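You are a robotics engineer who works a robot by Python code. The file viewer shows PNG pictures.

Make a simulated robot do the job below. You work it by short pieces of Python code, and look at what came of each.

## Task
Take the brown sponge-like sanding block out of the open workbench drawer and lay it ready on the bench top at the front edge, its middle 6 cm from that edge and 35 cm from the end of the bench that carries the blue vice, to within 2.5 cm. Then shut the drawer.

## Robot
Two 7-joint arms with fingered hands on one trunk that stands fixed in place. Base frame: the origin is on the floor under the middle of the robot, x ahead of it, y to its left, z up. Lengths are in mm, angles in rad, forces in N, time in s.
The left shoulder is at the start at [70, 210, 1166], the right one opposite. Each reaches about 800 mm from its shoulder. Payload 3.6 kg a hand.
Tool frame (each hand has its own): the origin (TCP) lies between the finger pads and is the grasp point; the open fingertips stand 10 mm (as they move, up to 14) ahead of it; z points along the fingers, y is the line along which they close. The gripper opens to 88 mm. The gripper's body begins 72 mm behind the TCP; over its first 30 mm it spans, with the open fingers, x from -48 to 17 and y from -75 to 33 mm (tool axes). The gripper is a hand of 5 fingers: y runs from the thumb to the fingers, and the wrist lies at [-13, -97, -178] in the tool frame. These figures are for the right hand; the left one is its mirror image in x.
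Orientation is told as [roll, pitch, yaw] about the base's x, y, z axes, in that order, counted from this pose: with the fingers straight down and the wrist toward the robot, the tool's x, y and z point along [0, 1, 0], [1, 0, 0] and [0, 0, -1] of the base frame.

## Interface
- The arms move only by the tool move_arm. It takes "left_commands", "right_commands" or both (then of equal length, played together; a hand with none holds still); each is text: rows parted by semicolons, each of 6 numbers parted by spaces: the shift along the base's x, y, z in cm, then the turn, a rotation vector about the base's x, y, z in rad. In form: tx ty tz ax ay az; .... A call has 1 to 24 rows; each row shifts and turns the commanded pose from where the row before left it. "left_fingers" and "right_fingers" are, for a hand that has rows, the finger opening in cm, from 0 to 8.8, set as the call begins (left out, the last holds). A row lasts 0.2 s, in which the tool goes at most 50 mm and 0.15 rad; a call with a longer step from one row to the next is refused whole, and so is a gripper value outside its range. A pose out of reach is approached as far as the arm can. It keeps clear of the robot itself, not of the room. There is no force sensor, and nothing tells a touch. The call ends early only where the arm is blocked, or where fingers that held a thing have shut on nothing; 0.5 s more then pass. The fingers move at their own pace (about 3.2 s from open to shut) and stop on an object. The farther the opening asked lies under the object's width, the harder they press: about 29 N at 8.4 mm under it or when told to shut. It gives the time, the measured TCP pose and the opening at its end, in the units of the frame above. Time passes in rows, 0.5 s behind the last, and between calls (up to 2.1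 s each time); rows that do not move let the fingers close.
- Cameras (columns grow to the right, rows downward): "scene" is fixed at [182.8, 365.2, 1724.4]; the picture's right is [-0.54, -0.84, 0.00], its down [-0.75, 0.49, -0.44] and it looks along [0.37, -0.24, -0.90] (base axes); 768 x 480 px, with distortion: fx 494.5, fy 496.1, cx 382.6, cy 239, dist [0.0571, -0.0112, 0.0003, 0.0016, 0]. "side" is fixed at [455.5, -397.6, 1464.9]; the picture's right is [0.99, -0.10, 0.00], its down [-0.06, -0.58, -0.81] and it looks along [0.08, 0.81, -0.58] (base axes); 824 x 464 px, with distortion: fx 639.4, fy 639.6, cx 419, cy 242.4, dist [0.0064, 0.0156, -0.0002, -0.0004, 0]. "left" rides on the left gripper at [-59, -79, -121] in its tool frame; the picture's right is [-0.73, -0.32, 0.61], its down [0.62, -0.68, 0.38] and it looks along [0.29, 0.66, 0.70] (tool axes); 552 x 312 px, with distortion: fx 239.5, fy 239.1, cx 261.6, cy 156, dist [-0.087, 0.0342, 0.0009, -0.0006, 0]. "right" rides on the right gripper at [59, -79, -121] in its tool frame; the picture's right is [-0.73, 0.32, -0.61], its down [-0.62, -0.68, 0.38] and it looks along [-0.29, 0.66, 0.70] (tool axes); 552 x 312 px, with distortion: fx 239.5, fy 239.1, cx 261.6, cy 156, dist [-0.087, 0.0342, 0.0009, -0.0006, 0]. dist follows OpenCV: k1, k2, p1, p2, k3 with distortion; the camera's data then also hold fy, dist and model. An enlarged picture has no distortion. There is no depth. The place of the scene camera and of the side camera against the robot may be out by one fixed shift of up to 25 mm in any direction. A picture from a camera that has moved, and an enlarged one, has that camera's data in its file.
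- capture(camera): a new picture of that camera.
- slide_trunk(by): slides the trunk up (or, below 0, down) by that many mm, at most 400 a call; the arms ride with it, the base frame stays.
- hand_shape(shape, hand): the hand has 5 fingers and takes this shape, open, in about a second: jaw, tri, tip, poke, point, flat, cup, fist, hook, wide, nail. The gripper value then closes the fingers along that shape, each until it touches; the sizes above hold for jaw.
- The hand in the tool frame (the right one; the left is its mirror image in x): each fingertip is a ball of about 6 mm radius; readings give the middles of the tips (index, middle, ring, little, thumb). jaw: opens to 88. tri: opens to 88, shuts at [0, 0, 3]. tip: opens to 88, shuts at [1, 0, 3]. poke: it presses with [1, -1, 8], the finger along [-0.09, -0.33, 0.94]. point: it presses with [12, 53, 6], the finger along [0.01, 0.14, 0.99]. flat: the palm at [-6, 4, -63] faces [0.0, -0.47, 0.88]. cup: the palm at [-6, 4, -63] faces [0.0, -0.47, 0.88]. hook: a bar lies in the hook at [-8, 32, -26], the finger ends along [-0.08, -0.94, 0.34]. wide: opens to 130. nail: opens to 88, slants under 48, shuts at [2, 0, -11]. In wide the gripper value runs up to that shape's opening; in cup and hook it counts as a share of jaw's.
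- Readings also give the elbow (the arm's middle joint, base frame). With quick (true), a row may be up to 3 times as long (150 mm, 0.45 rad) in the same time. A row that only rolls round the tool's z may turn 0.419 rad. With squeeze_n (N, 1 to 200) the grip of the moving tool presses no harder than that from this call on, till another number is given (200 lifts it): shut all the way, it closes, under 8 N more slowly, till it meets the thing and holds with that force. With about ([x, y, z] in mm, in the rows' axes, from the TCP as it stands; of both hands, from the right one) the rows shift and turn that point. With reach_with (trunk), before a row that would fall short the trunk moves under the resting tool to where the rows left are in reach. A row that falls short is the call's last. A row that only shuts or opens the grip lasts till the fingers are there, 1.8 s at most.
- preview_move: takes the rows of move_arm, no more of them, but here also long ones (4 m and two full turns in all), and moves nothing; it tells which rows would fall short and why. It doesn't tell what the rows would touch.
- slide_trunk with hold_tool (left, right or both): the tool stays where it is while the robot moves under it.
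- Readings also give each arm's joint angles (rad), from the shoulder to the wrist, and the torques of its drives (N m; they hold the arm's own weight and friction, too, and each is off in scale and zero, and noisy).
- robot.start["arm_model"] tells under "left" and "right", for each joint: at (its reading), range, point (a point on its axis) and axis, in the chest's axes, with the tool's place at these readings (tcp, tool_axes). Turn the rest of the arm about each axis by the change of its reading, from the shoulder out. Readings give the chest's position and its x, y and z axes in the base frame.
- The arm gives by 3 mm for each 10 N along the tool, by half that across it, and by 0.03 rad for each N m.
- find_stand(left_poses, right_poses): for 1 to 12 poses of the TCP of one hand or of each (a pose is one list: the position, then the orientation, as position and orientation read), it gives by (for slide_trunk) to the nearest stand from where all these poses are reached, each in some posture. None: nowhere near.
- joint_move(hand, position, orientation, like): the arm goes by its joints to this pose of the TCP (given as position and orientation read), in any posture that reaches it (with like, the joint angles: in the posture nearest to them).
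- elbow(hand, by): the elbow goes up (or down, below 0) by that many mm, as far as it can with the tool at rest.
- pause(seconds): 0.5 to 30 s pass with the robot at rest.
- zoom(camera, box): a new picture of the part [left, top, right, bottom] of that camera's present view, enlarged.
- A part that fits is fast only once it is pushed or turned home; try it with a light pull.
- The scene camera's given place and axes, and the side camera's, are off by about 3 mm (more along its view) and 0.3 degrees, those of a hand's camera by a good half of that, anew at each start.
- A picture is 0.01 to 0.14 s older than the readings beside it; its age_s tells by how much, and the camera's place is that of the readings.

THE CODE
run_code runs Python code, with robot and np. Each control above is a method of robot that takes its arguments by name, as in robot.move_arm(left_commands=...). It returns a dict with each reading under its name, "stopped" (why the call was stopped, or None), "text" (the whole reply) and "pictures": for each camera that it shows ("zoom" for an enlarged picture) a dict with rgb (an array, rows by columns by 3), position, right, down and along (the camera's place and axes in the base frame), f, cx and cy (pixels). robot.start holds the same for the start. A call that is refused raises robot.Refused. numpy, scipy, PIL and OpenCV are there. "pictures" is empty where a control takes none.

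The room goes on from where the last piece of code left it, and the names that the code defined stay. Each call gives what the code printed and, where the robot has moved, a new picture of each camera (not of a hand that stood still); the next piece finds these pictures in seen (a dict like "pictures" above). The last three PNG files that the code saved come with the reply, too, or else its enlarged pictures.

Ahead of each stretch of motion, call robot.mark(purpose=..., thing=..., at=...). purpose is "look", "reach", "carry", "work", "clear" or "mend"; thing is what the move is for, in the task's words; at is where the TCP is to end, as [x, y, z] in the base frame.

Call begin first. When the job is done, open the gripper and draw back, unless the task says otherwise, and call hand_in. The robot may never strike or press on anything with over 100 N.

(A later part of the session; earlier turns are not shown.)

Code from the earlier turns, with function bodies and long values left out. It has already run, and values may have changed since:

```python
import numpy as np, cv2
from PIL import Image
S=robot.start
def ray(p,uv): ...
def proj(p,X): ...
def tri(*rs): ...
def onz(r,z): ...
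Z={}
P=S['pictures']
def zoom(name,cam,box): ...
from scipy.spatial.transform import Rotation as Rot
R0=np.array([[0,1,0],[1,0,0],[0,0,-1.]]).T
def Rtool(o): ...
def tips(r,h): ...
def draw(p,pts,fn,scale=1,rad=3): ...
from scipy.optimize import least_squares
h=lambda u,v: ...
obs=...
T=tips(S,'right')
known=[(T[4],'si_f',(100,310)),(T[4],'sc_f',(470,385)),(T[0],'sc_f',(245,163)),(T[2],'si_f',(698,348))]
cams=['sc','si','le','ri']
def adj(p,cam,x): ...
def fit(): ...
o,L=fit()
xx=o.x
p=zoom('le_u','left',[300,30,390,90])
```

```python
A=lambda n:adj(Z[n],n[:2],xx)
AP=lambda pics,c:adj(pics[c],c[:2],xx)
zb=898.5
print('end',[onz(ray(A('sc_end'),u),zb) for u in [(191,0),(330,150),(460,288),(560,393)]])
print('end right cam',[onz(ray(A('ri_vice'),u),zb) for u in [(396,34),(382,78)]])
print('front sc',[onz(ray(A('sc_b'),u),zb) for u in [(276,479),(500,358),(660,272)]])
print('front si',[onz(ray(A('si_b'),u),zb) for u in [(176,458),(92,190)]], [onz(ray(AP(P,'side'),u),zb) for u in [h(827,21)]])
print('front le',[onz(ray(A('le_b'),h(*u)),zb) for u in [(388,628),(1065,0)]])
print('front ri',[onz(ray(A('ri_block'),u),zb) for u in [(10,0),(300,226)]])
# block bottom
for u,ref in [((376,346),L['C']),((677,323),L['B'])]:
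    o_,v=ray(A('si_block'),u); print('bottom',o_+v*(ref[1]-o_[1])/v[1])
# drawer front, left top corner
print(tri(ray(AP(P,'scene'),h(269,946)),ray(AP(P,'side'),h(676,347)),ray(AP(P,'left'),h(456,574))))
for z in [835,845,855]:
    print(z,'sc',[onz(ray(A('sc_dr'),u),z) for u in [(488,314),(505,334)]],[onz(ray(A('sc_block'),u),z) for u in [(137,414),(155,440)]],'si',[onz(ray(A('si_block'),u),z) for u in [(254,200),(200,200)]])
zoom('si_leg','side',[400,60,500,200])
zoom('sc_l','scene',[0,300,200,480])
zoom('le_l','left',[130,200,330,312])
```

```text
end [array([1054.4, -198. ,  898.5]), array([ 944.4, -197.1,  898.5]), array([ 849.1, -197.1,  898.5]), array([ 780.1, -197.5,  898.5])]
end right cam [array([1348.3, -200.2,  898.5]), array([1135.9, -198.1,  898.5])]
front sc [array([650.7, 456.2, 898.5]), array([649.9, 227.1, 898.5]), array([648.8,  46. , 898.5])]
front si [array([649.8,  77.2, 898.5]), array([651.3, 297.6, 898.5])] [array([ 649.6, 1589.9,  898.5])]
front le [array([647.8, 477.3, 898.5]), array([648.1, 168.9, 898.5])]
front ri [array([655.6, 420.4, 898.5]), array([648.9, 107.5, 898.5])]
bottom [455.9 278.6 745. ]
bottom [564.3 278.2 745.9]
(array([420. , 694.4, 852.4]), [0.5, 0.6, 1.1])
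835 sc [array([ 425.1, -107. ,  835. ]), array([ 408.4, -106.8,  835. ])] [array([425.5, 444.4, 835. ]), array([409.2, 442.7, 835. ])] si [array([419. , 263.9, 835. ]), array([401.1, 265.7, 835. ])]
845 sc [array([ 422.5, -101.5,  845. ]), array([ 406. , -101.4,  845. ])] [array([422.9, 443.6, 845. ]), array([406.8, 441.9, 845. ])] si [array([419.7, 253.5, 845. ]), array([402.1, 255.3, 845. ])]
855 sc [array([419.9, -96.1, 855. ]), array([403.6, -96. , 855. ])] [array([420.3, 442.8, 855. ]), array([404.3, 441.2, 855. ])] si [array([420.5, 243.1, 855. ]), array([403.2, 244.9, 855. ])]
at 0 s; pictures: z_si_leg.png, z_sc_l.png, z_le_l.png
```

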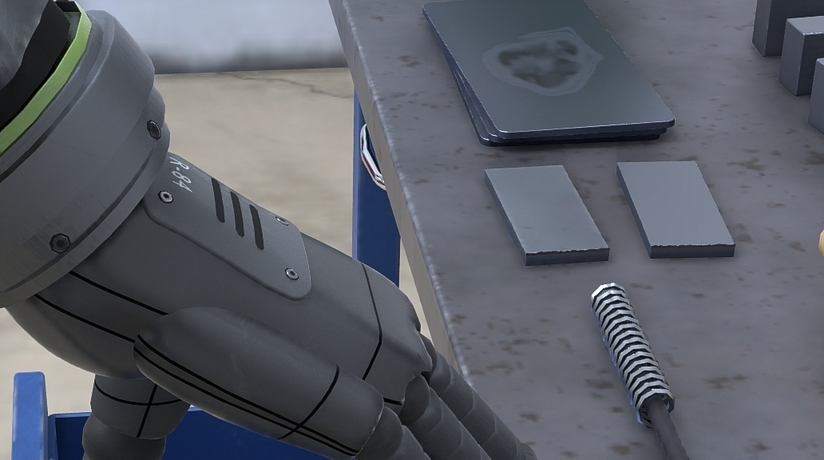

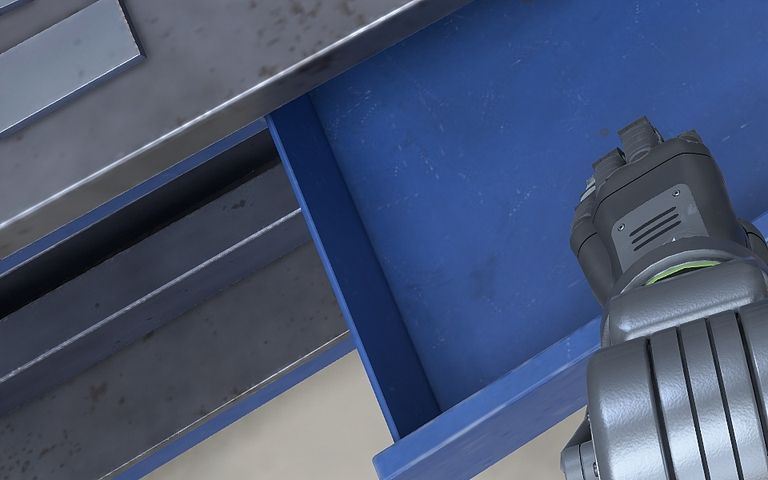

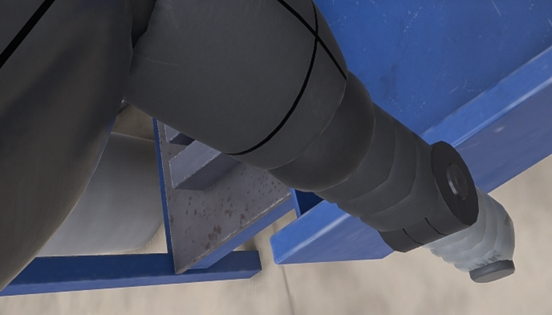

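```python
for a,b in [((180,286),(229,349)),((59,301),(163,243)),((200,405),(86,432)),((160,442),(13,409))]:
    print('floor',tri(ray(A('sc_dr'),a),ray(A('ri_f'),h(*b))))
print('floor',tri(ray(A('sc_dr'),(18,453)),ray(AP(P,'side'),h(856,854))))
# bottom of the open drawer front
o_,v=ray(A('sc_dr'),(459,413)); Xb=o_+v*(403.5-o_[0])/v[0]; print('front bottom',Xb)
print('2nd drawer bottom edge',[onz(ray(A('sc_l'),u),Xb[2]) for u in [(0,276),(268,128)]])
o_,v=ray(A('sc_l'),(0,260)); print('top underside',o_+v*(648.5-o_[0])/v[0])
print('2nd handle',[onz(ray(A('si_leg'),u),795) for u in [(361,135),(362,150),(372,178),(383,189)]])
print('handle',[onz(ray(A('si_block'),u),795) for u in [(82,222),(88,305),(103,135),(116,222)]])
print('handle mid',tri(ray(A('si_block'),(98,220)),ray(A('sc_block'),(449,378)),ray(A('le_block'),(362,229))))
print('vice jaw',tri(ray(A('sc_vice'),(299,283)),ray(A('si_b'),(263,381))))
def rows_txt(rows): return '; '.join(' '.join(f'{v:.4f}' for v in r) for r in rows)
rows=[[14.5,-12.9,-17,0,0,-np.pi/2],[0,0,-14.5,0,0,0],[0,0,19,0,0,0],[20,-15.7,0,0,0,np.pi/2],[0,0,-3.6,0,0,0]]
print(robot.preview_move(left_commands=rows_txt(rows))['text'])
```

```text
floor (array([585. ,   7.8, 737.5]), [0.1, 0.1])
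floor (array([618.7,  87.4, 742.9]), [0.2, 0.2])
floor (array([501.6,  49.2, 739.2]), [0.7, 0.7])
floor (array([492.9,  89.2, 744.4]), [0.2, 0.2])
floor (array([537.1, 172.7, 743.9]), [0.8, 0.8])
front bottom [403.5 -96.2 734.5]
2nd drawer bottom edge [array([706.9, 918.1, 734.5]), array([706.9, 723.2, 734.5])]
top underside [648.5 843.7 865.9]
2nd handle [array([ 662.9, 1148.1,  795. ]), array([ 660.2, 1119.7,  795. ]), array([ 661.5, 1068.2,  795. ]), array([ 667.3, 1048.1,  795. ])]
handle [array([356. , 300.4, 795. ]), array([360.2, 260.3, 795. ]), array([361.2, 344.5, 795. ]), array([367.9, 299.2, 795. ])]
handle mid (array([361.8, 298. , 797.7]), [0.1, 0.5, 0.4])
vice jaw (array([ 659.2,   12.7, 1023.8]), [2.6, 2.6])
left hand would fall short: row 2, 3, 4, 5 (row 2: joint 1, 5 at its end (1 is at the shoulder); short by 126.0 mm and 0.0 rad; another posture of the arm reaches the last pose; with reach_with the robot looks for a place from which the rows are in reach)
left fingertips at the last pose, as now bent (base frame): [[756.0, 146.0, 915.0], [757.0, 160.0, 914.0], [757.0, 174.0, 917.0], [755.0, 187.0, 933.0], [657.0, 151.0, 916.0]]
at 0 s; pictures: scene, side
```

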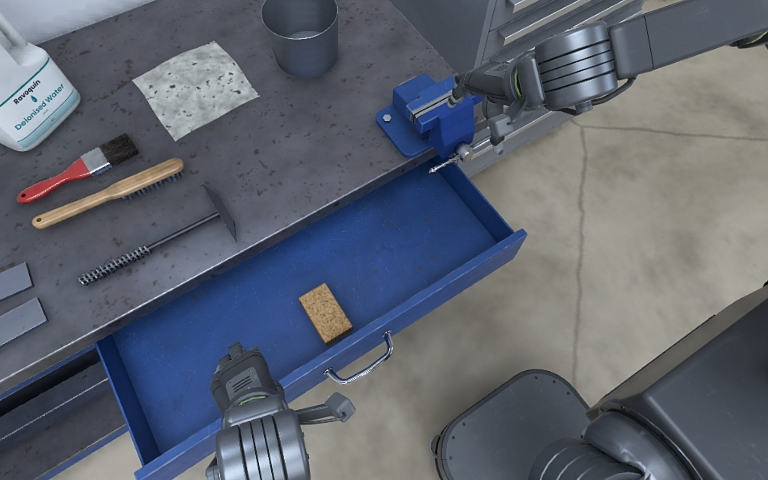

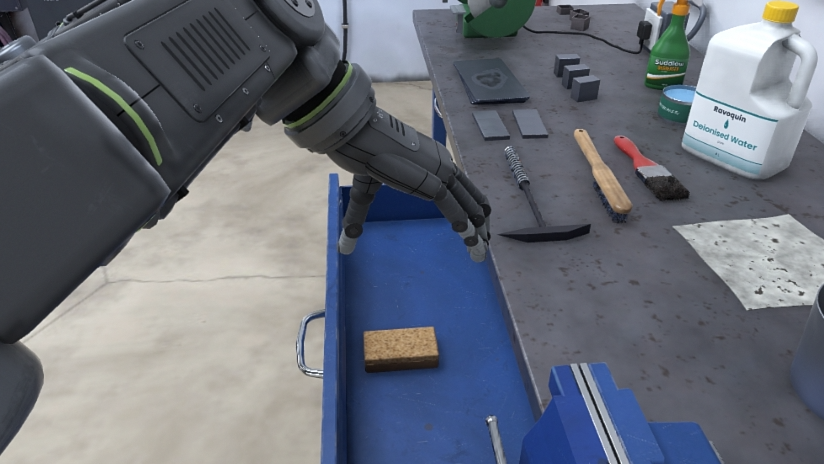

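```python
AM=S['arm_model']
np.set_printoptions(precision=2,suppress=True,linewidth=150)
def fk(hand,q,chest=np.array(S['chest position']),axes=np.array(S['chest axes']),pts=False):
    m=AM[hand]; R=np.eye(3); t=np.zeros(3); PP=[]
    for i in range(7):
        a=np.array(m['axis'][i]); a/=np.linalg.norm(a); p=np.array(m['point'][i])
        PP.append(R@p+t)
        th=q[i]-m['at'][i]; K=np.array([[0,-a[2],a[1]],[a[2],0,-a[0]],[-a[1],a[0],0]])
        Ri=np.eye(3)+np.sin(th)*K+(1-np.cos(th))*K@K
        t=t+R@(p-Ri@p); R=R@Ri
    C=axes.T
    X=chest+C@(R@np.array(m['tcp'])+t); Rt=C@R@np.array(m['tool_axes']).T
    if pts: return X,Rt,[chest+C@p for p in PP]
    return X,Rt
print(fk('left',S['left_joint angles'],pts=True))
def ik(hand,X,Rt,q0,dz=0,w=0.01):
    lo,hi=np.array(AM[hand]['range']).T
    ch=np.array(S['chest position'])+[0,0,dz]
    q0=np.clip(q0,lo+1e-3,hi-1e-3)
    def r(q):
        x,R=fk(hand,q,ch); return np.r_[(x-X)/100,Rot.from_matrix(R@Rt.T).as_rotvec()*2,w*(q-q0)]
    o=least_squares(r,q0,bounds=(lo,hi),max_nfev=60)
    return o.x,np.linalg.norm(o.fun[:6])*100
rng=np.random.default_rng(0)
def sols(hand,X,o,dz=0,n=25):
    lo,hi=np.array(AM[hand]['range']).T; out=[]
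    for i in range(n):
        q,e=ik(hand,np.array(X,float),Rtool(o),rng.uniform(lo,hi),dz,0.001)
        if e<1: out.append(q)
    out.sort(key=lambda q:q[0])
    print(hand,X,o,dz)
    for q in out: print('  ',q,'elbow',fk(hand,q,np.array(S['chest position'])+[0,0,dz],pts=True)[2][3].round(),'margin',round(min(np.min(q-lo),np.min(hi-q)),2))
    return out
sols('left',[507,309,761],[0,0,-np.pi/2])
sols('left',[708,150,916],[0,0,0])
sols('left',S['left_position'],[0,0,0])
print(robot.find_stand(left_poses=[[507,309,761,0,0,-1.571],[507,309,950,0,0,-1.571],[708,150,916,0,0,0]])['text'])
print(robot.find_stand(right_poses=[[507,309,761,0,0,1.571],[708,150,916,0,0,0]])['text'])
```

```text
(array([ 360.5 ,  435.46, 1078.77]), array([[ 0.,  1.,  0.],
       [ 1., -0.,  0.],
       [ 0.,  0., -1.]]), [array([  69.7 ,  141.7 , 1166.26]), array([  69.7 ,  209.6 , 1166.26]), array([  44.1 ,  296.49, 1150.31]), array([   9.11,  508.97, 1125.23]), array([  96.19,  508.22, 1169.47]), array([ 263.49,  447.92, 1256.5 ]), array([ 296.63,  447.92, 1212.65])])
left [507, 309, 761] [0, 0, -1.5707963267948966] 0
   [ 0.66  0.76 -0.66  1.1   1.6  -1.41 -1.58] elbow [232. 407. 994.] margin 0.0
   [ 0.66  0.76 -0.66  1.1   1.6  -1.41 -1.58] elbow [232. 407. 994.] margin 0.0
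   [ 0.66  0.76 -0.66  1.1   1.6  -1.41 -1.58] elbow [232. 407. 994.] margin 0.0
   [ 0.66  0.76 -0.66  1.09 -1.54  1.41  1.56] elbow [232. 407. 994.] margin 0.0
   [ 0.88  0.87 -1.16  1.1  -1.21  1.21  1.52] elbow [ 245.  428. 1037.] margin 0.2
   [ 0.91  0.88 -1.21  1.1   1.96 -1.2  -1.63] elbow [ 246.  429. 1041.] margin 0.22
   [ 1.13  0.9  -1.62  1.1  -0.91  1.07  1.43] elbow [ 261.  433. 1074.] margin 0.34
   [ 1.45  0.83 -2.24  1.1  -0.42  0.93  1.21] elbow [ 290.  420. 1120.] margin 0.33
   [1.5  0.01 2.37 1.1  1.54 1.41 0.43] elbow [ 374.  233. 1125.] margin 0.0
   [ 1.52  0.02  2.4   1.1  -1.63 -1.39 -2.71] elbow [ 374.  237. 1129.] margin 0.02
   [ 1.53  0.04  2.44  1.1  -1.67 -1.37 -2.71] elbow [ 374.  241. 1132.] margin 0.04
   [ 1.54  0.05  2.46  1.1  -1.69 -1.36 -2.71] elbow [ 374.  243. 1134.] margin 0.05
   [1.58 0.1  2.57 1.1  1.34 1.29 0.44] elbow [ 373.  257. 1144.] margin 0.0
   [1.58 0.1  2.57 1.1  1.34 1.29 0.44] elbow [ 373.  257. 1144.] margin 0.0
   [1.58 0.1  2.57 1.1  1.34 1.29 0.44] elbow [ 373.  257. 1144.] margin 0.0
   [ 1.58  0.72 -2.57  1.1  -0.08  0.89  1.03] elbow [ 310.  401. 1143.] margin 0.0
   [ 1.58  0.1   2.57  1.1  -1.8  -1.29 -2.7 ] elbow [ 373.  257. 1144.] margin 0.0
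left [708, 150, 916] [0, 0, 0] 0
   [ 1.03 -0.4   0.61  1.04  2.56  1.21  2.86] elbow [ 330.  105. 1038.] margin 0.0
   [ 1.2   0.36 -1.06  1.04  0.72 -1.15  0.61] elbow [ 351.  294. 1072.] margin 0.26
   [ 1.29  0.4  -1.26  1.04  0.86 -1.08  0.69] elbow [ 354.  303. 1094.] margin 0.33
   [ 1.54  0.41 -1.77  1.04  1.18 -0.88  0.84] elbow [ 362.  306. 1150.] margin 0.54
   [ 1.57  0.4  -1.85  1.04 -1.91  0.84 -2.29] elbow [ 363.  304. 1158.] margin 0.57
   [ 1.62  0.39 -1.95  1.04  1.3  -0.8   0.87] elbow [ 364.  300. 1169.] margin 0.62
   [ 1.69  0.35 -2.12  1.04  1.42 -0.72  0.9 ] elbow [ 366.  292. 1187.] margin 0.45
   [ 1.74  0.32 -2.22  1.04 -1.64  0.67 -2.23] elbow [ 367.  286. 1198.] margin 0.35
   [ 1.81  0.26 -2.42  1.04  1.67 -0.57  0.91] elbow [ 368.  270. 1216.] margin 0.15
   [ 1.85 -0.4   2.53  1.04  1.25  0.46  2.52] elbow [ 354.  105. 1222.] margin 0.0
   [ 1.85 -0.4   2.53  1.04  1.25  0.46  2.52] elbow [ 354.  105. 1222.] margin 0.0
   [ 1.85 -0.4   2.53  1.04  1.25  0.46  2.52] elbow [ 354.  105. 1222.] margin 0.0
   [ 1.85 -0.4   2.53  1.04 -1.9  -0.46 -0.62] elbow [ 354.  105. 1222.] margin 0.0
   [ 1.86 -0.39  2.57  1.04  1.2   0.44  2.54] elbow [ 355.  109. 1225.] margin 0.0
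   [ 1.86 -0.39  2.57  1.04  1.2   0.44  2.54] elbow [ 355.  109. 1225.] margin 0.0
left [362.7, 437.9, 1076.7] [0, 0, 0] 0
   [-0.98  1.24  1.45  2.2   1.48 -1.41  0.3 ] elbow [  11.  509. 1123.] margin 0.0
   [-0.98  1.24  1.45  2.2   1.48 -1.41  0.3 ] elbow [  11.  509. 1123.] margin 0.0
   [-0.98  1.24  1.45  2.2   1.48 -1.41  0.3 ] elbow [  11.  509. 1123.] margin 0.0
   [-0.98  1.24  1.45  2.2   1.48 -1.41  0.3 ] elbow [  11.  509. 1123.] margin 0.0
   [-0.98  1.24  1.45  2.2   1.48 -1.41  0.3 ] elbow [  11.  509. 1123.] margin 0.0
   [-0.98  1.24  1.45  2.2   1.48 -1.41  0.3 ] elbow [  11.  509. 1123.] margin 0.0
   [ 0.27  2.57 -0.71  2.2  -0.49  0.31  2.73] elbow [  25.  393. 1410.] margin 0.0
   [ 0.36  2.48 -0.7   2.2  -0.79  0.38  3.  ] elbow [   9.  412. 1390.] margin 0.0
   [ 0.37  2.47 -0.7   2.2   2.32 -0.39 -0.11] elbow [   8.  415. 1388.] margin 0.09
   [ 0.89  2.1  -0.82  2.2   1.75 -0.86  0.28] elbow [ -25.  485. 1268.] margin 0.31
   [ 1.59  1.92 -1.27  2.2  -1.58  1.22 -2.83] elbow [  -9.  507. 1173.] margin 0.17
   [ 1.81  1.9  -1.43  2.2   1.53 -1.3   0.31] elbow [  -2.  509. 1153.] margin 0.12
   [ 2.24 -0.19  1.76  2.2   1.66  1.41  1.13] elbow [ 314.  179. 1351.] margin 0.0
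   [ 2.24 -0.19  1.76  2.2   1.66  1.41  1.13] elbow [ 314.  179. 1351.] margin 0.0
   [ 2.24 -0.19  1.76  2.2  -1.48 -1.41 -2.01] elbow [ 314.  179. 1351.] margin 0.0
   [ 2.36 -0.17  1.85  2.2   1.6   1.28  1.12] elbow [ 292.  187. 1379.] margin 0.13
   [ 2.64 -0.05  2.05  2.2  -1.69 -0.97 -2.01] elbow [ 230.  219. 1430.] margin 0.31
   [2.84 0.07 2.18 2.2  1.3  0.72 1.2 ] elbow [ 175.  255. 1452.] margin 0.12
   [ 2.88  0.1   2.21  2.2  -1.88 -0.68 -1.92] elbow [ 164.  263. 1455.] margin 0.09
by: -100.0
by: None
at 0 s; pictures: scene, side
```

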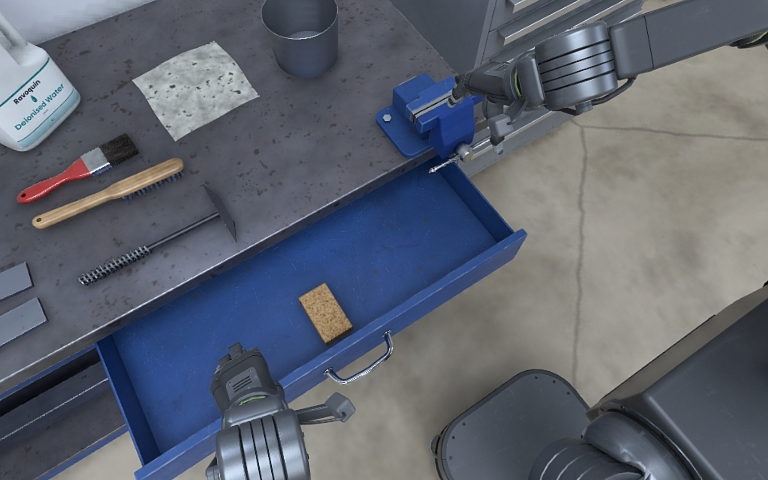

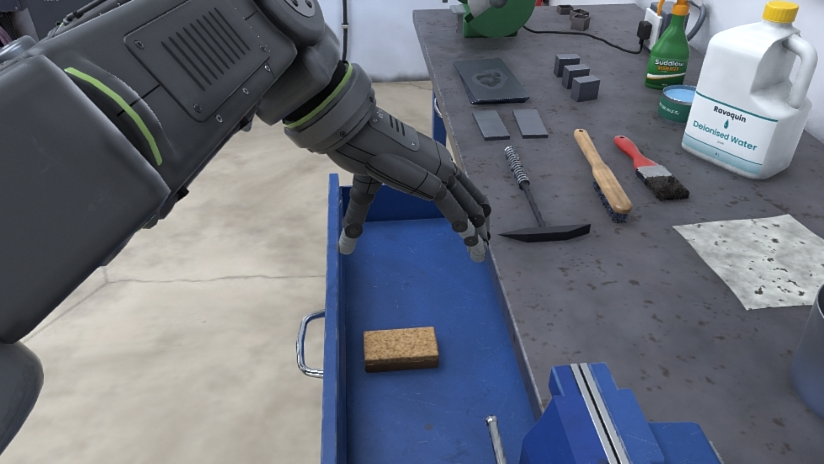

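```python
q0=np.array(S['left_joint angles'])
for like in [[1.3,1.0,-1.6,1.3,2.0,-1.1,-1.5],[1.6,1.0,-2.0,1.4,2.2,-1.0,-1.5]]:
    q1,e=ik('left',np.array([507,309,930.]),Rtool([0,0,-np.pi/2]),np.array(like),0,0.001); print(q1,e)
    for s in np.linspace(0,1,11):
        X,R,pp=fk('left',q0+(q1-q0)*s,pts=True)
        print('  ',X.round(),Rot.from_matrix(R@R0.T).as_euler('xyz'),pp[3].round(),pp[5].round())
q=q1
for X,o in [([507,309,761],[0,0,-1.571]),([507,309,930],[0,0,-1.571]),([600,230,965],[0,0,-.8]),([708,150,950],[0,0,0]),([708,150,916],[0,0,0]),([690,160,980],[0,0,0]),([520,230,960],[0,-.3,0]),([340,290,910],[0,-.6,0]),([320,295,790],[0,-.8,0]),([480,295,790],[0,-.8,0]),([650,295,790],[0,-.8,0])]:
    q,e=ik('left',np.array(X,float),Rtool(o),q,0,0.001); pp=fk('left',q,pts=True)[2]
    print(X,o,q,round(e,1),pp[3].round(),pp[5].round())
```

```text
[ 1.41  1.09 -1.53  1.4   2.15 -1.29 -1.38] 1.2505136820705173e-05
   [ 361.  435. 1079.] [ 0. -0. -0.] [   9.  509. 1125.] [ 263.  448. 1257.]
   [ 370.  426. 1047.] [-0.08  0.03 -0.15] [  22.  507. 1101.] [ 284.  467. 1227.]
   [ 383.  409. 1019.] [-0.16  0.03 -0.32] [  42.  504. 1081.] [ 309.  477. 1195.]
   [399. 385. 994.] [-0.22  0.   -0.5 ] [  66.  501. 1065.] [ 339.  476. 1165.]
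   [416. 357. 974.] [-0.26 -0.04 -0.68] [  93.  496. 1055.] [ 372.  467. 1139.]
   [433. 329. 959.] [-0.26 -0.08 -0.86] [ 123.  491. 1052.] [ 405.  451. 1119.]
   [449. 305. 947.] [-0.23 -0.12 -1.04] [ 152.  486. 1057.] [ 436.  432. 1104.]
   [463. 287. 937.] [-0.19 -0.13 -1.21] [ 180.  480. 1069.] [ 464.  414. 1096.]
   [478. 280. 931.] [-0.13 -0.11 -1.35] [ 204.  475. 1088.] [ 487.  401. 1093.]
   [492. 287. 928.] [-0.06 -0.07 -1.48] [ 223.  471. 1112.] [ 506.  398. 1097.]
   [507. 309. 930.] [ 0.   -0.   -1.57] [ 236.  468. 1141.] [ 520.  406. 1108.]
[ 1.67  1.07 -1.91  1.4   2.33 -1.19 -1.47] 0.0001582866669212625
   [ 361.  435. 1079.] [ 0. -0. -0.] [   9.  509. 1125.] [ 263.  448. 1257.]
   [ 371.  419. 1043.] [-0.11  0.03 -0.17] [  24.  507. 1099.] [ 287.  466. 1222.]
   [ 386.  393. 1013.] [-0.21  0.02 -0.37] [  46.  503. 1076.] [ 316.  472. 1186.]
   [403. 360. 989.] [-0.28 -0.03 -0.56] [  74.  499. 1060.] [ 350.  465. 1153.]
   [420. 324. 970.] [-0.31 -0.09 -0.76] [ 106.  494. 1052.] [ 385.  449. 1126.]
   [435. 290. 956.] [-0.31 -0.14 -0.95] [ 139.  488. 1053.] [ 420.  426. 1106.]
   [449. 263. 945.] [-0.27 -0.18 -1.13] [ 171.  482. 1062.] [ 450.  402. 1093.]
   [462. 248. 935.] [-0.22 -0.18 -1.29] [ 199.  476. 1081.] [ 476.  383. 1085.]
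   [475. 249. 927.] [-0.15 -0.15 -1.42] [ 221.  471. 1106.] [ 497.  375. 1085.]
   [491. 269. 925.] [-0.08 -0.09 -1.52] [ 236.  468. 1138.] [ 511.  382. 1092.]
   [507. 309. 930.] [ 0.    0.   -1.57] [ 241.  466. 1174.] [ 520.  406. 1108.]
[507, 309, 761] [0, 0, -1.571] [ 1.27  0.89 -1.88  1.1   2.42 -1.   -1.79] 0.0 [ 272.  430. 1094.] [520. 406. 939.]
[507, 309, 930] [0, 0, -1.571] [ 1.59  1.08 -1.79  1.4   2.27 -1.23 -1.44] 0.0 [ 239.  467. 1163.] [ 520.  406. 1108.]
[600, 230, 965] [0, 0, -0.8] [ 1.69  0.91 -1.83  1.47  1.87 -0.8  -0.35] 0.0 [ 280.  434. 1184.] [ 542.  308. 1143.]
[708, 150, 950] [0, 0, 0] [ 1.69  0.4  -1.96  1.07  1.35 -0.84  0.85] 0.0 [ 362.  304. 1190.] [ 611.  163. 1128.]
[708, 150, 916] [0, 0, 0] [ 1.63  0.38 -1.98  1.04  1.32 -0.79  0.88] 0.0 [ 365.  299. 1172.] [ 611.  163. 1094.]
[690, 160, 980] [0, 0, 0] [ 1.74  0.49 -1.9   1.21  1.31 -0.92  0.88] 0.0 [ 351.  330. 1204.] [ 593.  173. 1158.]
[520, 230, 960] [0, -0.3, 0] [ 1.62  1.17 -1.86  2.24  0.46 -1.06  1.45] 0.0 [ 217.  481. 1164.] [ 375.  243. 1101.]
[340, 290, 910] [0, -0.6, 0] [-0.8   1.88 -0.44  2.51 -1.01 -1.32  2.37] 25.2 [ 146.  506. 1204.] [163. 323. 976.]
[320, 295, 790] [0, -0.8, 0] [-0.63  1.18 -0.63  2.13 -1.49 -1.08  2.26] 0.0 [  10.  487. 1045.] [125. 308. 844.]
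[480, 295, 790] [0, -0.8, 0] [-0.14  0.96 -0.61  1.88 -1.18 -0.69  2.04] 0.0 [ 67. 452. 976.] [285. 308. 844.]
[650, 295, 790] [0, -0.8, 0] [ 0.36  0.62 -0.62  1.3  -1.14 -0.33  1.93] 0.0 [184. 375. 933.] [455. 308. 844.]
at 0 s; pictures: none, as the robot has not moved
```

```python
robot.mark(purpose='reach',thing='brown sanding block',at=[506,309,761])
r=robot.joint_move(hand='left',position=[506,309,915],orientation=[0,0,-1.571],like=[1.41,1.07,-1.6,1.39,2.18,-1.25,-1.43])
print(r['text'])
```

```text
time_s: 4.8
left_position: [505.8, 309.0, 914.3]
left_orientation: [0.002, -0.003, -1.57]
left_finger_gap: 87.6
left_shape: jaw
left_fingertips: [[-4.7, 48.8, 1.7], [9.0, 49.6, 2.7], [22.5, 49.4, 0.1], [35.2, 47.8, -16.1], [0.1, -50.6, 1.8]]
left_joint angles: [1.361, 1.098, -1.499, 1.422, 2.135, -1.271, -1.389]
left_joint torques: [11.3, 2.52, 5.3, -0.08, 0.48, 0.07, 0.1]
left_elbow: [230.5, 470.7, 1136.9]
right_position: [501.8, 22.7, 1165.9]
right_orientation: [0.0, 0.003, 0.001]
right_finger_gap: 87.8
right_shape: jaw
right_fingertips: [[4.9, 48.6, 1.0], [-9.7, 49.8, 3.2], [-23.8, 49.9, -0.3], [-36.0, 48.7, -16.1], [0.0, -50.5, 1.0]]
right_joint angles: [2.201, 0.295, -1.728, 1.714, -1.611, 1.414, -1.719]
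right_joint torques: [13.63, 2.17, 5.41, -2.03, -0.49, -0.07, 0.01]
right_elbow: [316.5, -270.1, 1339.5]
trunk travel left (down, up): [-702.0, 238.0]
chest position: [3.0, 1.5, 1167.4]
chest axes: [[1.0, 0.0, -0.0029], [0.0, 1.0, -0.0013], [0.0029, 0.0013, 1.0]]
at 5 s; pictures: scene, left, side
```

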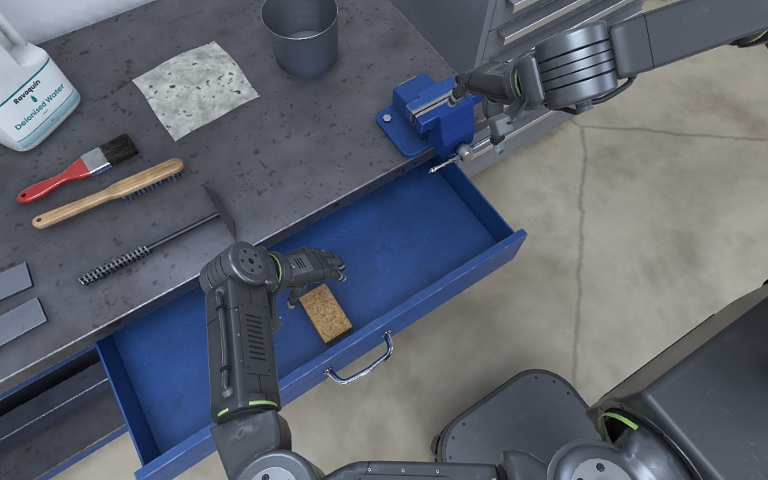

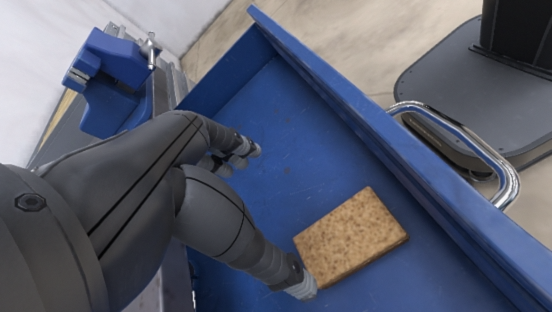

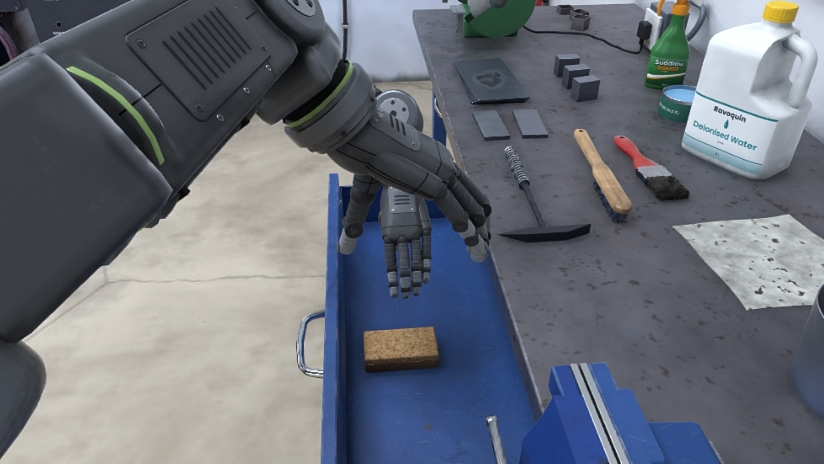

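```python
p=zoom('le_2','left',[270,165,440,305]); draw(p,[L[k] for k in 'ABCD'],'z_le_2.png',2)
from scipy.spatial.transform import Slerp
from scipy.interpolate import PchipInterpolator
cur={'X':np.array([506,309,915.]),'R':Rtool([0,0,-1.571])}
def to_rows(poses,start=None):
    X,R=(cur['X'],cur['R']) if start is None else start; rows=[]
    for x,o in poses:
        x=np.array(x,float);Rn=Rtool(o)
        rows.append(list((x-X)/10)+list(Rot.from_matrix(Rn@R.T).as_rotvec())); X,R=x,Rn
    return rows,X,R
def go(poses,**kw):
    rows,X,R=to_rows(poses)
    r=robot.move_arm(left_commands=rows_txt(rows),**kw)
    cur['X'],cur['R']=X,R
    print('stopped',r['stopped'])
    for k in ['left_position','left_orientation','left_finger_gap','left_fingertips','left_joint angles','left_joint torques','left_elbow','chest position']: print(k,r[k])
    return r
og=[0,0,-1.571]
down=[([506,309,z],og) for z in [895,865,835,808,787,773,765,761]]
print(robot.preview_move(left_commands=rows_txt(to_rows(down)[0]))['text'])
```

```text
every row is in reach
left fingertips at the last pose, as now bent (base frame): [[501.0, 260.0, 759.0], [515.0, 259.0, 758.0], [529.0, 259.0, 761.0], [542.0, 261.0, 777.0], [506.0, 359.0, 760.0]]
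at 5 s; pictures: scene, side, z_le_2.png
```

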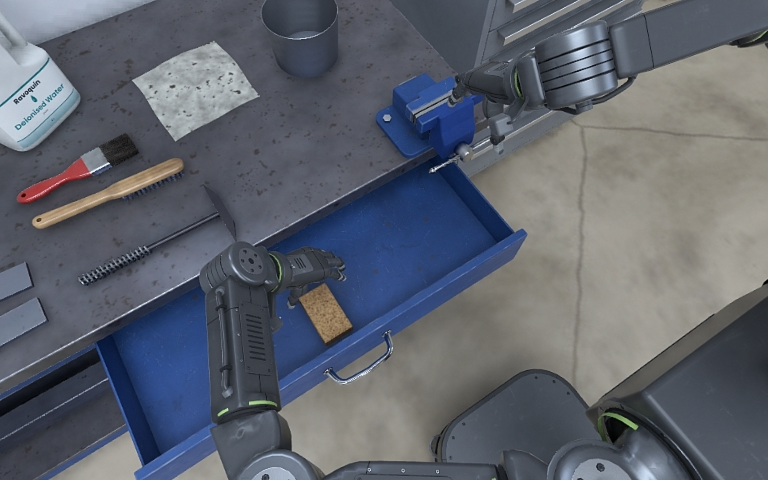

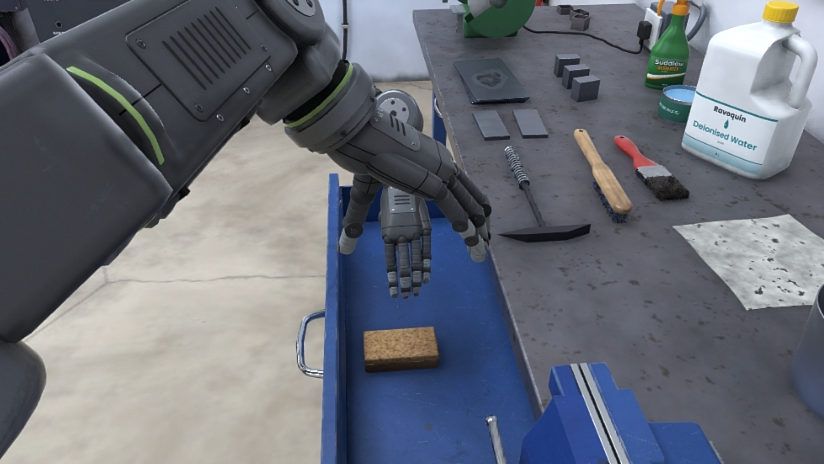

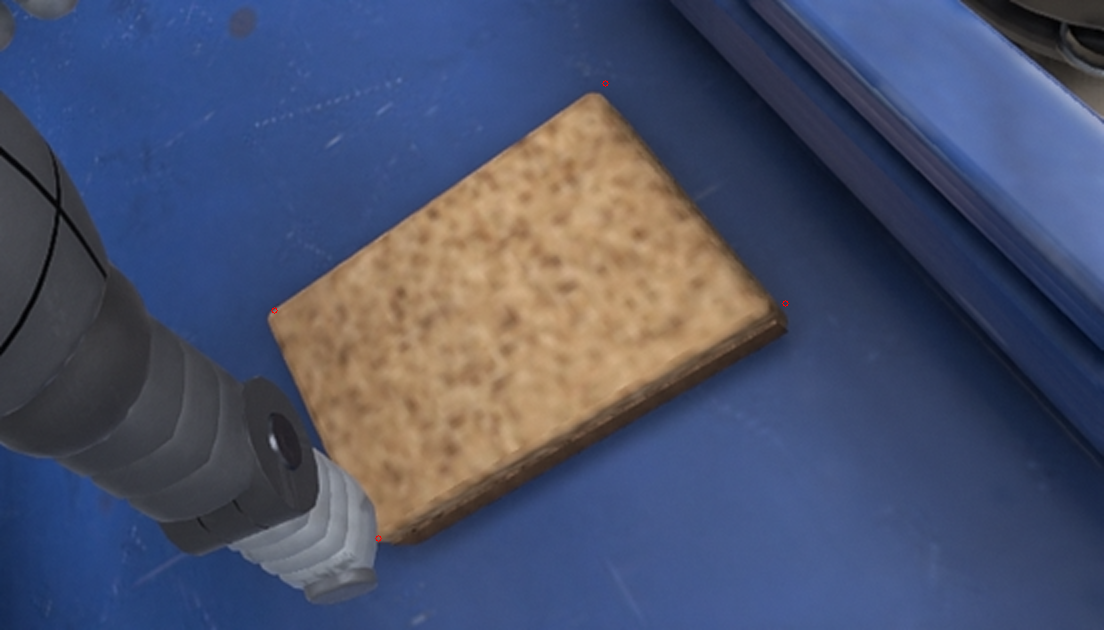

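```python
robot.mark(purpose='reach',thing='brown sanding block',at=[507,310,760])
down=[([507,309.5,z],og) for z in [895,865,835,808,787,773,764,760]]
r=go(down)
if r['stopped'] is None and abs(r['left_position'][2]-760)<3:
    r=go([([507,309.5,760],og)],left_fingers=0,squeeze_n=15)
zoom('si_g','side',[320,260,500,400]); zoom('le_g','left',[180,90,460,312])
```

```text
stopped None
left_position [506.7, 310.1, 759.8]
left_orientation [0.002, -0.005, -1.57]
left_finger_gap 87.6
left_fingertips [[-4.7, 48.8, 1.7], [9.0, 49.6, 2.7], [22.5, 49.4, 0.1], [35.2, 47.8, -16.1], [0.1, -50.6, 1.8]]
left_joint angles [1.079, 0.918, -1.527, 1.124, 2.173, -1.086, -1.684]
left_joint torques [11.1, 3.91, 4.42, -0.4, 0.46, -0.01, 0.05]
left_elbow [252.4, 436.1, 1069.3]
chest position [3.7, 2.3, 1166.3]
stopped None
left_position [506.8, 310.0, 759.8]
left_orientation [0.002, -0.003, -1.571]
left_finger_gap 55.1
left_fingertips [[-5.1, 34.1, 3.0], [9.9, 33.4, 2.4], [22.7, 34.1, 0.3], [36.4, 32.3, -10.0], [-2.4, -35.1, 2.9]]
left_joint angles [1.079, 0.92, -1.527, 1.126, 2.171, -1.084, -1.682]
left_joint torques [10.91, 4.65, 4.2, -0.3, 0.5, -0.09, 0.04]
left_elbow [256.4, 436.3, 1067.6]
chest position [3.7, 2.3, 1166.3]
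at 9 s; pictures: scene, left, side, z_si_g.png, z_le_g.png
```

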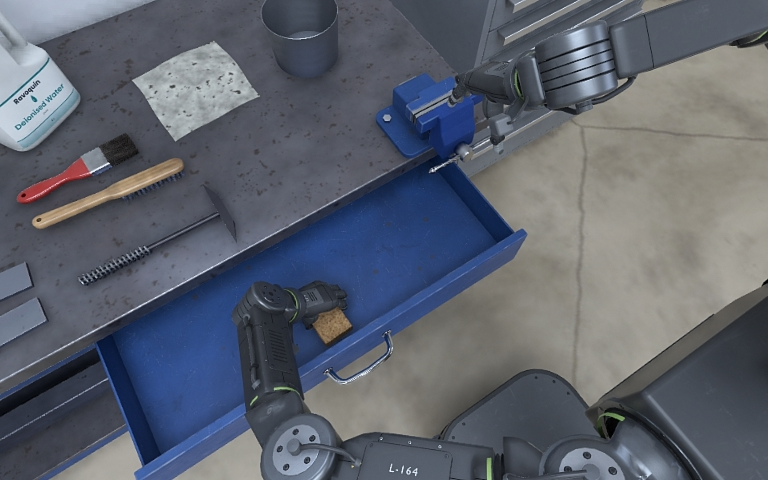

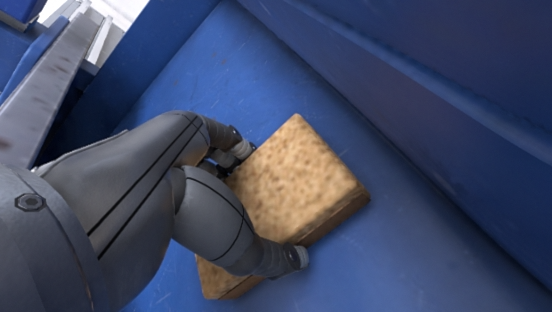

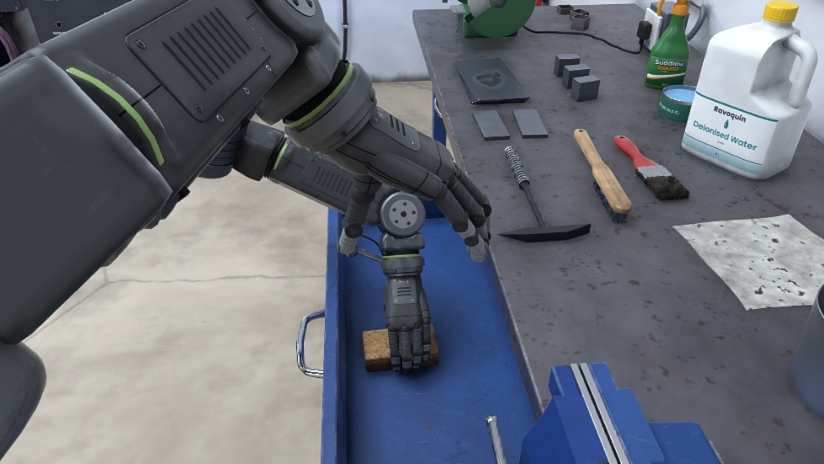

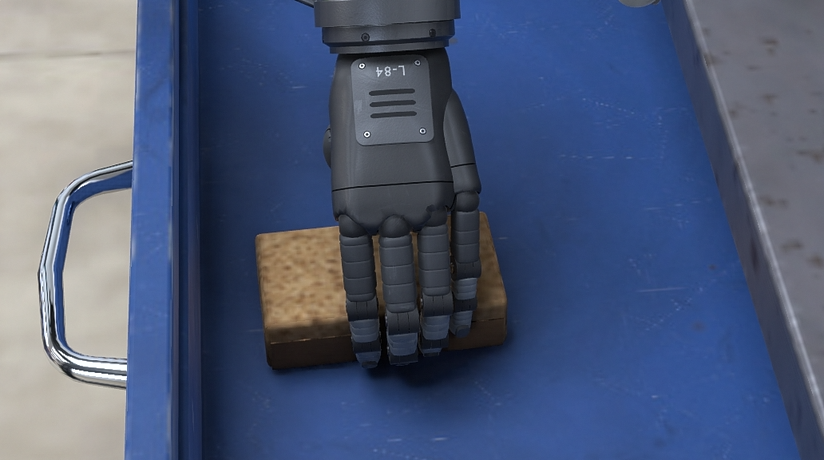

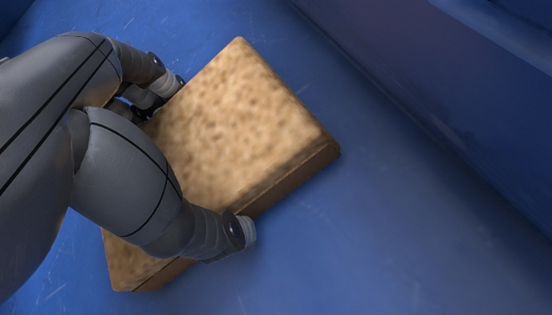

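```python
def path(keys,n):
    t=np.array([k[0] for k in keys],float); V=np.array([list(k[1])+list(k[2]) for k in keys],float)
    f=PchipInterpolator(t,V); return [(v[:3],v[3:]) for v in f(np.linspace(t[0],t[-1],n+1)[1:])]
def chk(poses):
    rows=np.array(to_rows(poses)[0]); print('max step',np.linalg.norm(rows[:,:3],axis=1).max(),np.linalg.norm(rows[:,3:],axis=1).max())
    t=robot.preview_move(left_commands=rows_txt(rows))['text']; print(t); return t.startswith('every row')
le_grasp=seen['left']['rgb'].copy()
carry=path([(0,[507,309.5,760],og),(1,[507,309.5,769],og),(3,[508,309.5,815],og),(5,[514,307,880],[0,0,-1.55]),(8,[540,290,945],[0,0,-1.3]),(12,[612,232,966],[0,0,-.76]),(16,[682,172,960],[0,0,-.22]),(19,[707,151,942],[0,0,-.01]),(21,[709,149,930],[0,0,0])],21)
if chk(carry):
    robot.mark(purpose='carry',thing='brown sanding block',at=[709,149,916])
    r=go(carry)
    zoom('si_h','side',[500,240,680,380]); zoom('le_h','left',[180,90,460,312]); zoom('ri_h','right',[60,0,260,160])
```

```text
max step 3.272493051188524 0.14880506292906184
every row is in reach
left fingertips at the last pose, as now bent (base frame): [[743.0, 144.0, 927.0], [743.0, 159.0, 927.0], [743.0, 172.0, 930.0], [742.0, 185.0, 940.0], [674.0, 147.0, 927.0]]
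stopped None
left_position [708.4, 148.6, 930.1]
left_orientation [0.0, 0.0, -0.001]
left_finger_gap 56.0
left_fingertips [[-5.1, 33.9, 4.5], [9.0, 33.5, 4.6], [22.7, 34.1, 0.3], [35.0, 33.6, -9.9], [-0.4, -35.2, 2.8]]
left_joint angles [1.595, 0.421, -1.817, 1.084, 1.215, -0.888, 0.864]
left_joint torques [16.38, 0.2, 4.44, -1.38, -0.31, 0.33, 0.05]
left_elbow [363.8, 311.0, 1163.7]
chest position [4.3, 0.6, 1162.8]
at 14 s; pictures: scene, left, side, z_si_h.png, z_le_h.png, z_ri_h.png
```

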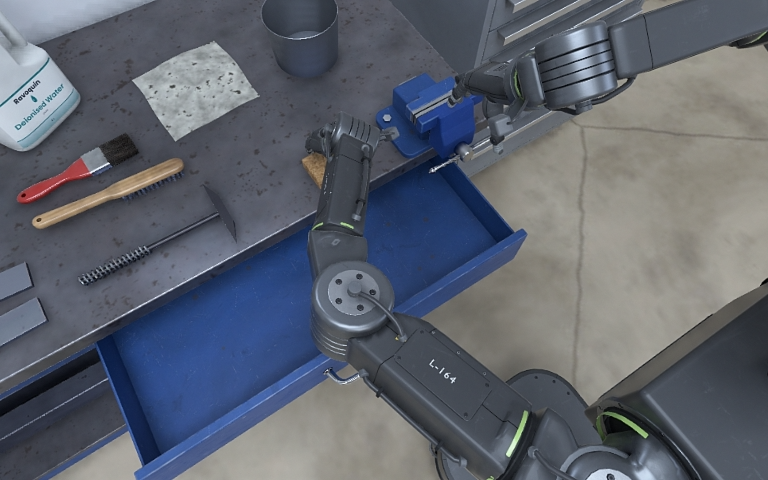

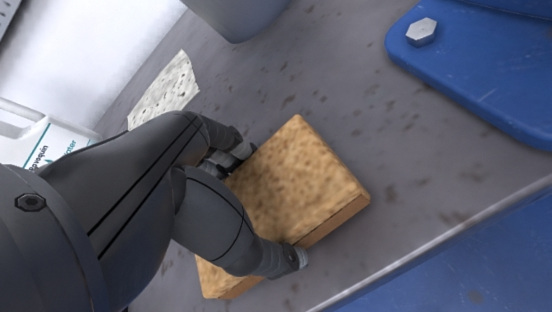

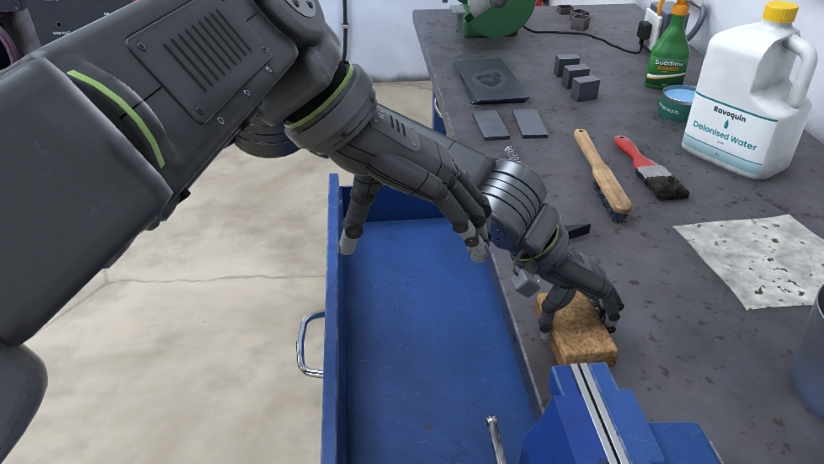

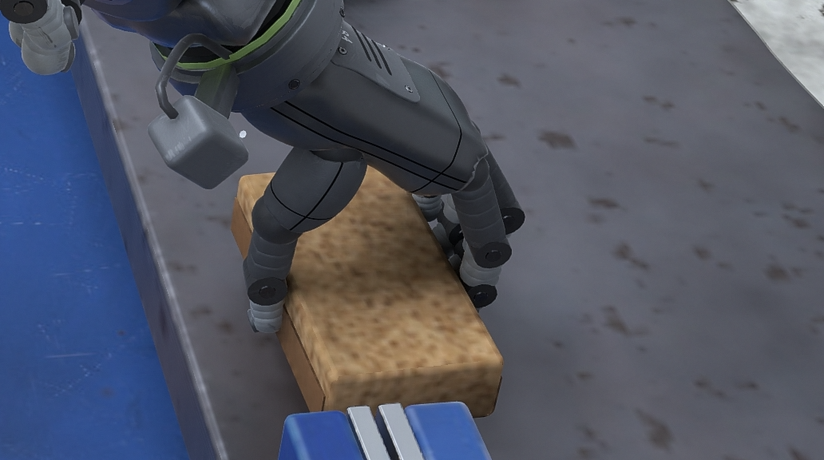

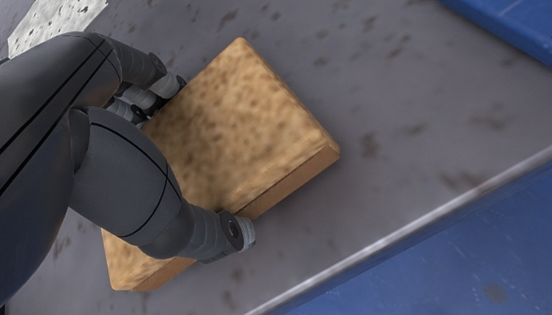

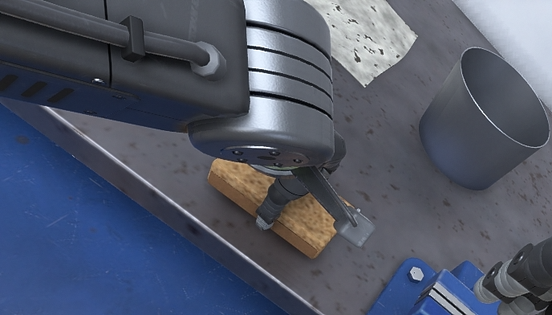

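```python
p=Z['le_h']
for u in [(252,311),(550,151)]:
    o_,v=ray(p,u); print('edge',onz((o_,v),899))
print('corner top',tri(ray(p,(241,35)),ray(A('si_h'),(504,360))))
print('corner top',tri(ray(p,(331,139)),ray(A('si_h'),(326,377))))
Xc=tri(ray(p,(241,35)),ray(A('si_h'),(504,360)))[0]
o_,v=ray(A('si_h'),(490,416)); print('bottom',o_+v*(Xc[1]-o_[1])/v[1])
print('spot',tri(ray(p,(227,18)),ray(A('si_h'),(616,320))), onz(ray(A('si_h'),(616,320)),899),onz(ray(p,(227,18)),899))
st=(np.array([709,149,915.]),Rtool([0,0,0]))
for pit in [-0.7,-0.9,-1.05]:
    back=path([(0,[709,149,915],[0,0,0]),(1,[709,149,923],[0,0,0]),(3,[700,153,963],[0,-.02,0]),(6,[625,195,975],[0,-.08,0]),(11,[465,275,935],[0,-.2,0]),(15,[355,292,890],[0,-.35,0]),(19,[322,290,830],[0,pit*.7,0]),(23,[325,288,790],[0,pit,0])],23)
    q=np.array(r['left_joint angles'])
    for X,o in back[1::2]+[back[-1]]+[([490,288,790],[0,pit,0]),([650,288,790],[0,pit,0])]:
        q,e=ik('left',np.array(X,float),Rtool(o),q,0,0.001); pp=fk('left',q,pts=True)[2]
        if pit==-0.9: print(np.round(X),np.round(o,2),q,round(e,1),pp[3].round(),pp[5].round())
    print(pit,robot.preview_move(left_commands=rows_txt(to_rows(back+[([655,288,790],[0,pit,0])])[0]))['text'])
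```

```text
edge [648.26 171.12 899.  ]
edge [647.61  47.25 899.  ]
corner top (array([741.16, 100.54, 942.23]), [1.9, 1.9])
corner top (array([675.47,  96.58, 945.49]), [2.7, 2.7])
bottom [742.13 100.54 916.68]
spot (array([777.28, 106.36, 938.95]), [13.4, 13.4]) [815.96 159.44 899.  ] [804.58 104.32 899.  ]
-0.7 left hand would fall short: row 13, 14, 15, 16, 17, 18, 19, 20 (row 13: joint 4 at its end (1 is at the shoulder); short by 11.0 mm and 0.017 rad; another posture of the arm reaches the last pose; with reach_with the robot looks for a place from which the rows are in reach)
left fingertips at the last pose, as now bent (base frame): [[683.0, 283.0, 809.0], [683.0, 297.0, 809.0], [681.0, 311.0, 812.0], [674.0, 323.0, 819.0], [630.0, 287.0, 765.0]]
[706. 150. 944.] [ 0.   -0.01  0.  ] [ 1.61  0.43 -1.81  1.08  1.23 -0.9   0.85] 0.0 [ 361.  311. 1170.] [ 608.  163. 1121.]
[683. 162. 969.] [ 0.   -0.04  0.  ] [ 1.67  0.55 -1.82  1.3   1.16 -0.94  0.95] 0.0 [ 346.  345. 1187.] [ 580.  175. 1143.]
[625. 195. 975.] [ 0.   -0.08  0.  ] [ 1.71  0.79 -1.83  1.67  1.   -0.99  1.11] 0.0 [ 305.  407. 1191.] [ 514.  208. 1145.]
[563. 231. 965.] [ 0.   -0.12  0.  ] [ 1.7   1.03 -1.85  1.97  0.84 -1.01  1.22] 0.0 [ 252.  457. 1182.] [ 445.  243. 1130.]
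[496. 265. 945.] [ 0.   -0.17  0.  ] [ 1.65  1.28 -1.89  2.24  0.64 -1.    1.29] 0.0 [ 185.  495. 1166.] [ 370.  277. 1104.]
[434. 281. 925.] [ 0.   -0.23  0.  ] [ 1.57  1.49 -1.96  2.44  0.38 -0.97  1.38] 0.0 [ 122.  513. 1155.] [ 299.  294. 1076.]
[374. 291. 902.] [ 0.  -0.3  0. ] [-0.48  1.93 -0.33  2.51 -0.27 -0.87  2.09] 17.0 [ 140.  500. 1242.] [ 240.  318. 1036.]
[343. 292. 876.] [ 0.   -0.41  0.  ] [-0.9   2.03 -0.3   2.51 -0.72 -1.22  2.4 ] 15.8 [ 187.  488. 1224.] [188. 318. 987.]
[325. 291. 844.] [ 0.   -0.56  0.  ] [-0.85  1.52 -0.36  2.46 -0.98 -1.12  2.07] 0.0 [  68.  515. 1128.] [149. 303. 944.]
[322. 290. 818.] [ 0.  -0.7  0. ] [-0.77  1.28 -0.47  2.31 -1.27 -1.04  2.12] 0.0 [  18.  499. 1075.] [134. 302. 892.]
[323. 288. 798.] [ 0.   -0.83  0.  ] [-0.68  1.13 -0.55  2.14 -1.53 -1.05  2.24] 0.0 [  -3.  480. 1038.] [127. 301. 846.]
[325. 288. 790.] [ 0.  -0.9  0. ] [-0.64  1.07 -0.59  2.06 -1.64 -1.07  2.31] 0.0 [  -8.  470. 1022.] [126. 301. 825.]
[490 288 790] [ 0.  -0.9  0. ] [-0.15  0.86 -0.57  1.8  -1.41 -0.67  2.16] 0.0 [ 62. 432. 953.] [291. 301. 825.]
[650 288 790] [ 0.  -0.9  0. ] [ 0.33  0.56 -0.57  1.25 -1.58 -0.36  2.28] 0.0 [180. 359. 920.] [451. 301. 825.]
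-0.9 left hand would fall short: row 13, 14, 15, 16, 17, 18, 19, 20 (row 13: joint 4 at its end (1 is at the shoulder); short by 11.0 mm and 0.017 rad; another posture of the arm reaches the last pose; with reach_with the robot looks for a place from which the rows are in reach)
left fingertips at the last pose, as now bent (base frame): [[679.0, 283.0, 814.0], [679.0, 297.0, 814.0], [676.0, 311.0, 816.0], [668.0, 323.0, 823.0], [635.0, 287.0, 761.0]]
-1.05 left hand would fall short: row 13, 14, 15, 16, 17, 18, 19, 20 (row 13: joint 4 at its end (1 is at the shoulder); short by 11.0 mm and 0.017 rad; another posture of the arm reaches the last pose; with reach_with the robot looks for a place from which the rows are in reach)
left fingertips at the last pose, as now bent (base frame): [[675.0, 283.0, 817.0], [675.0, 297.0, 817.0], [672.0, 311.0, 819.0], [663.0, 323.0, 824.0], [640.0, 287.0, 758.0]]
at 14 s; pictures: scene, side
```

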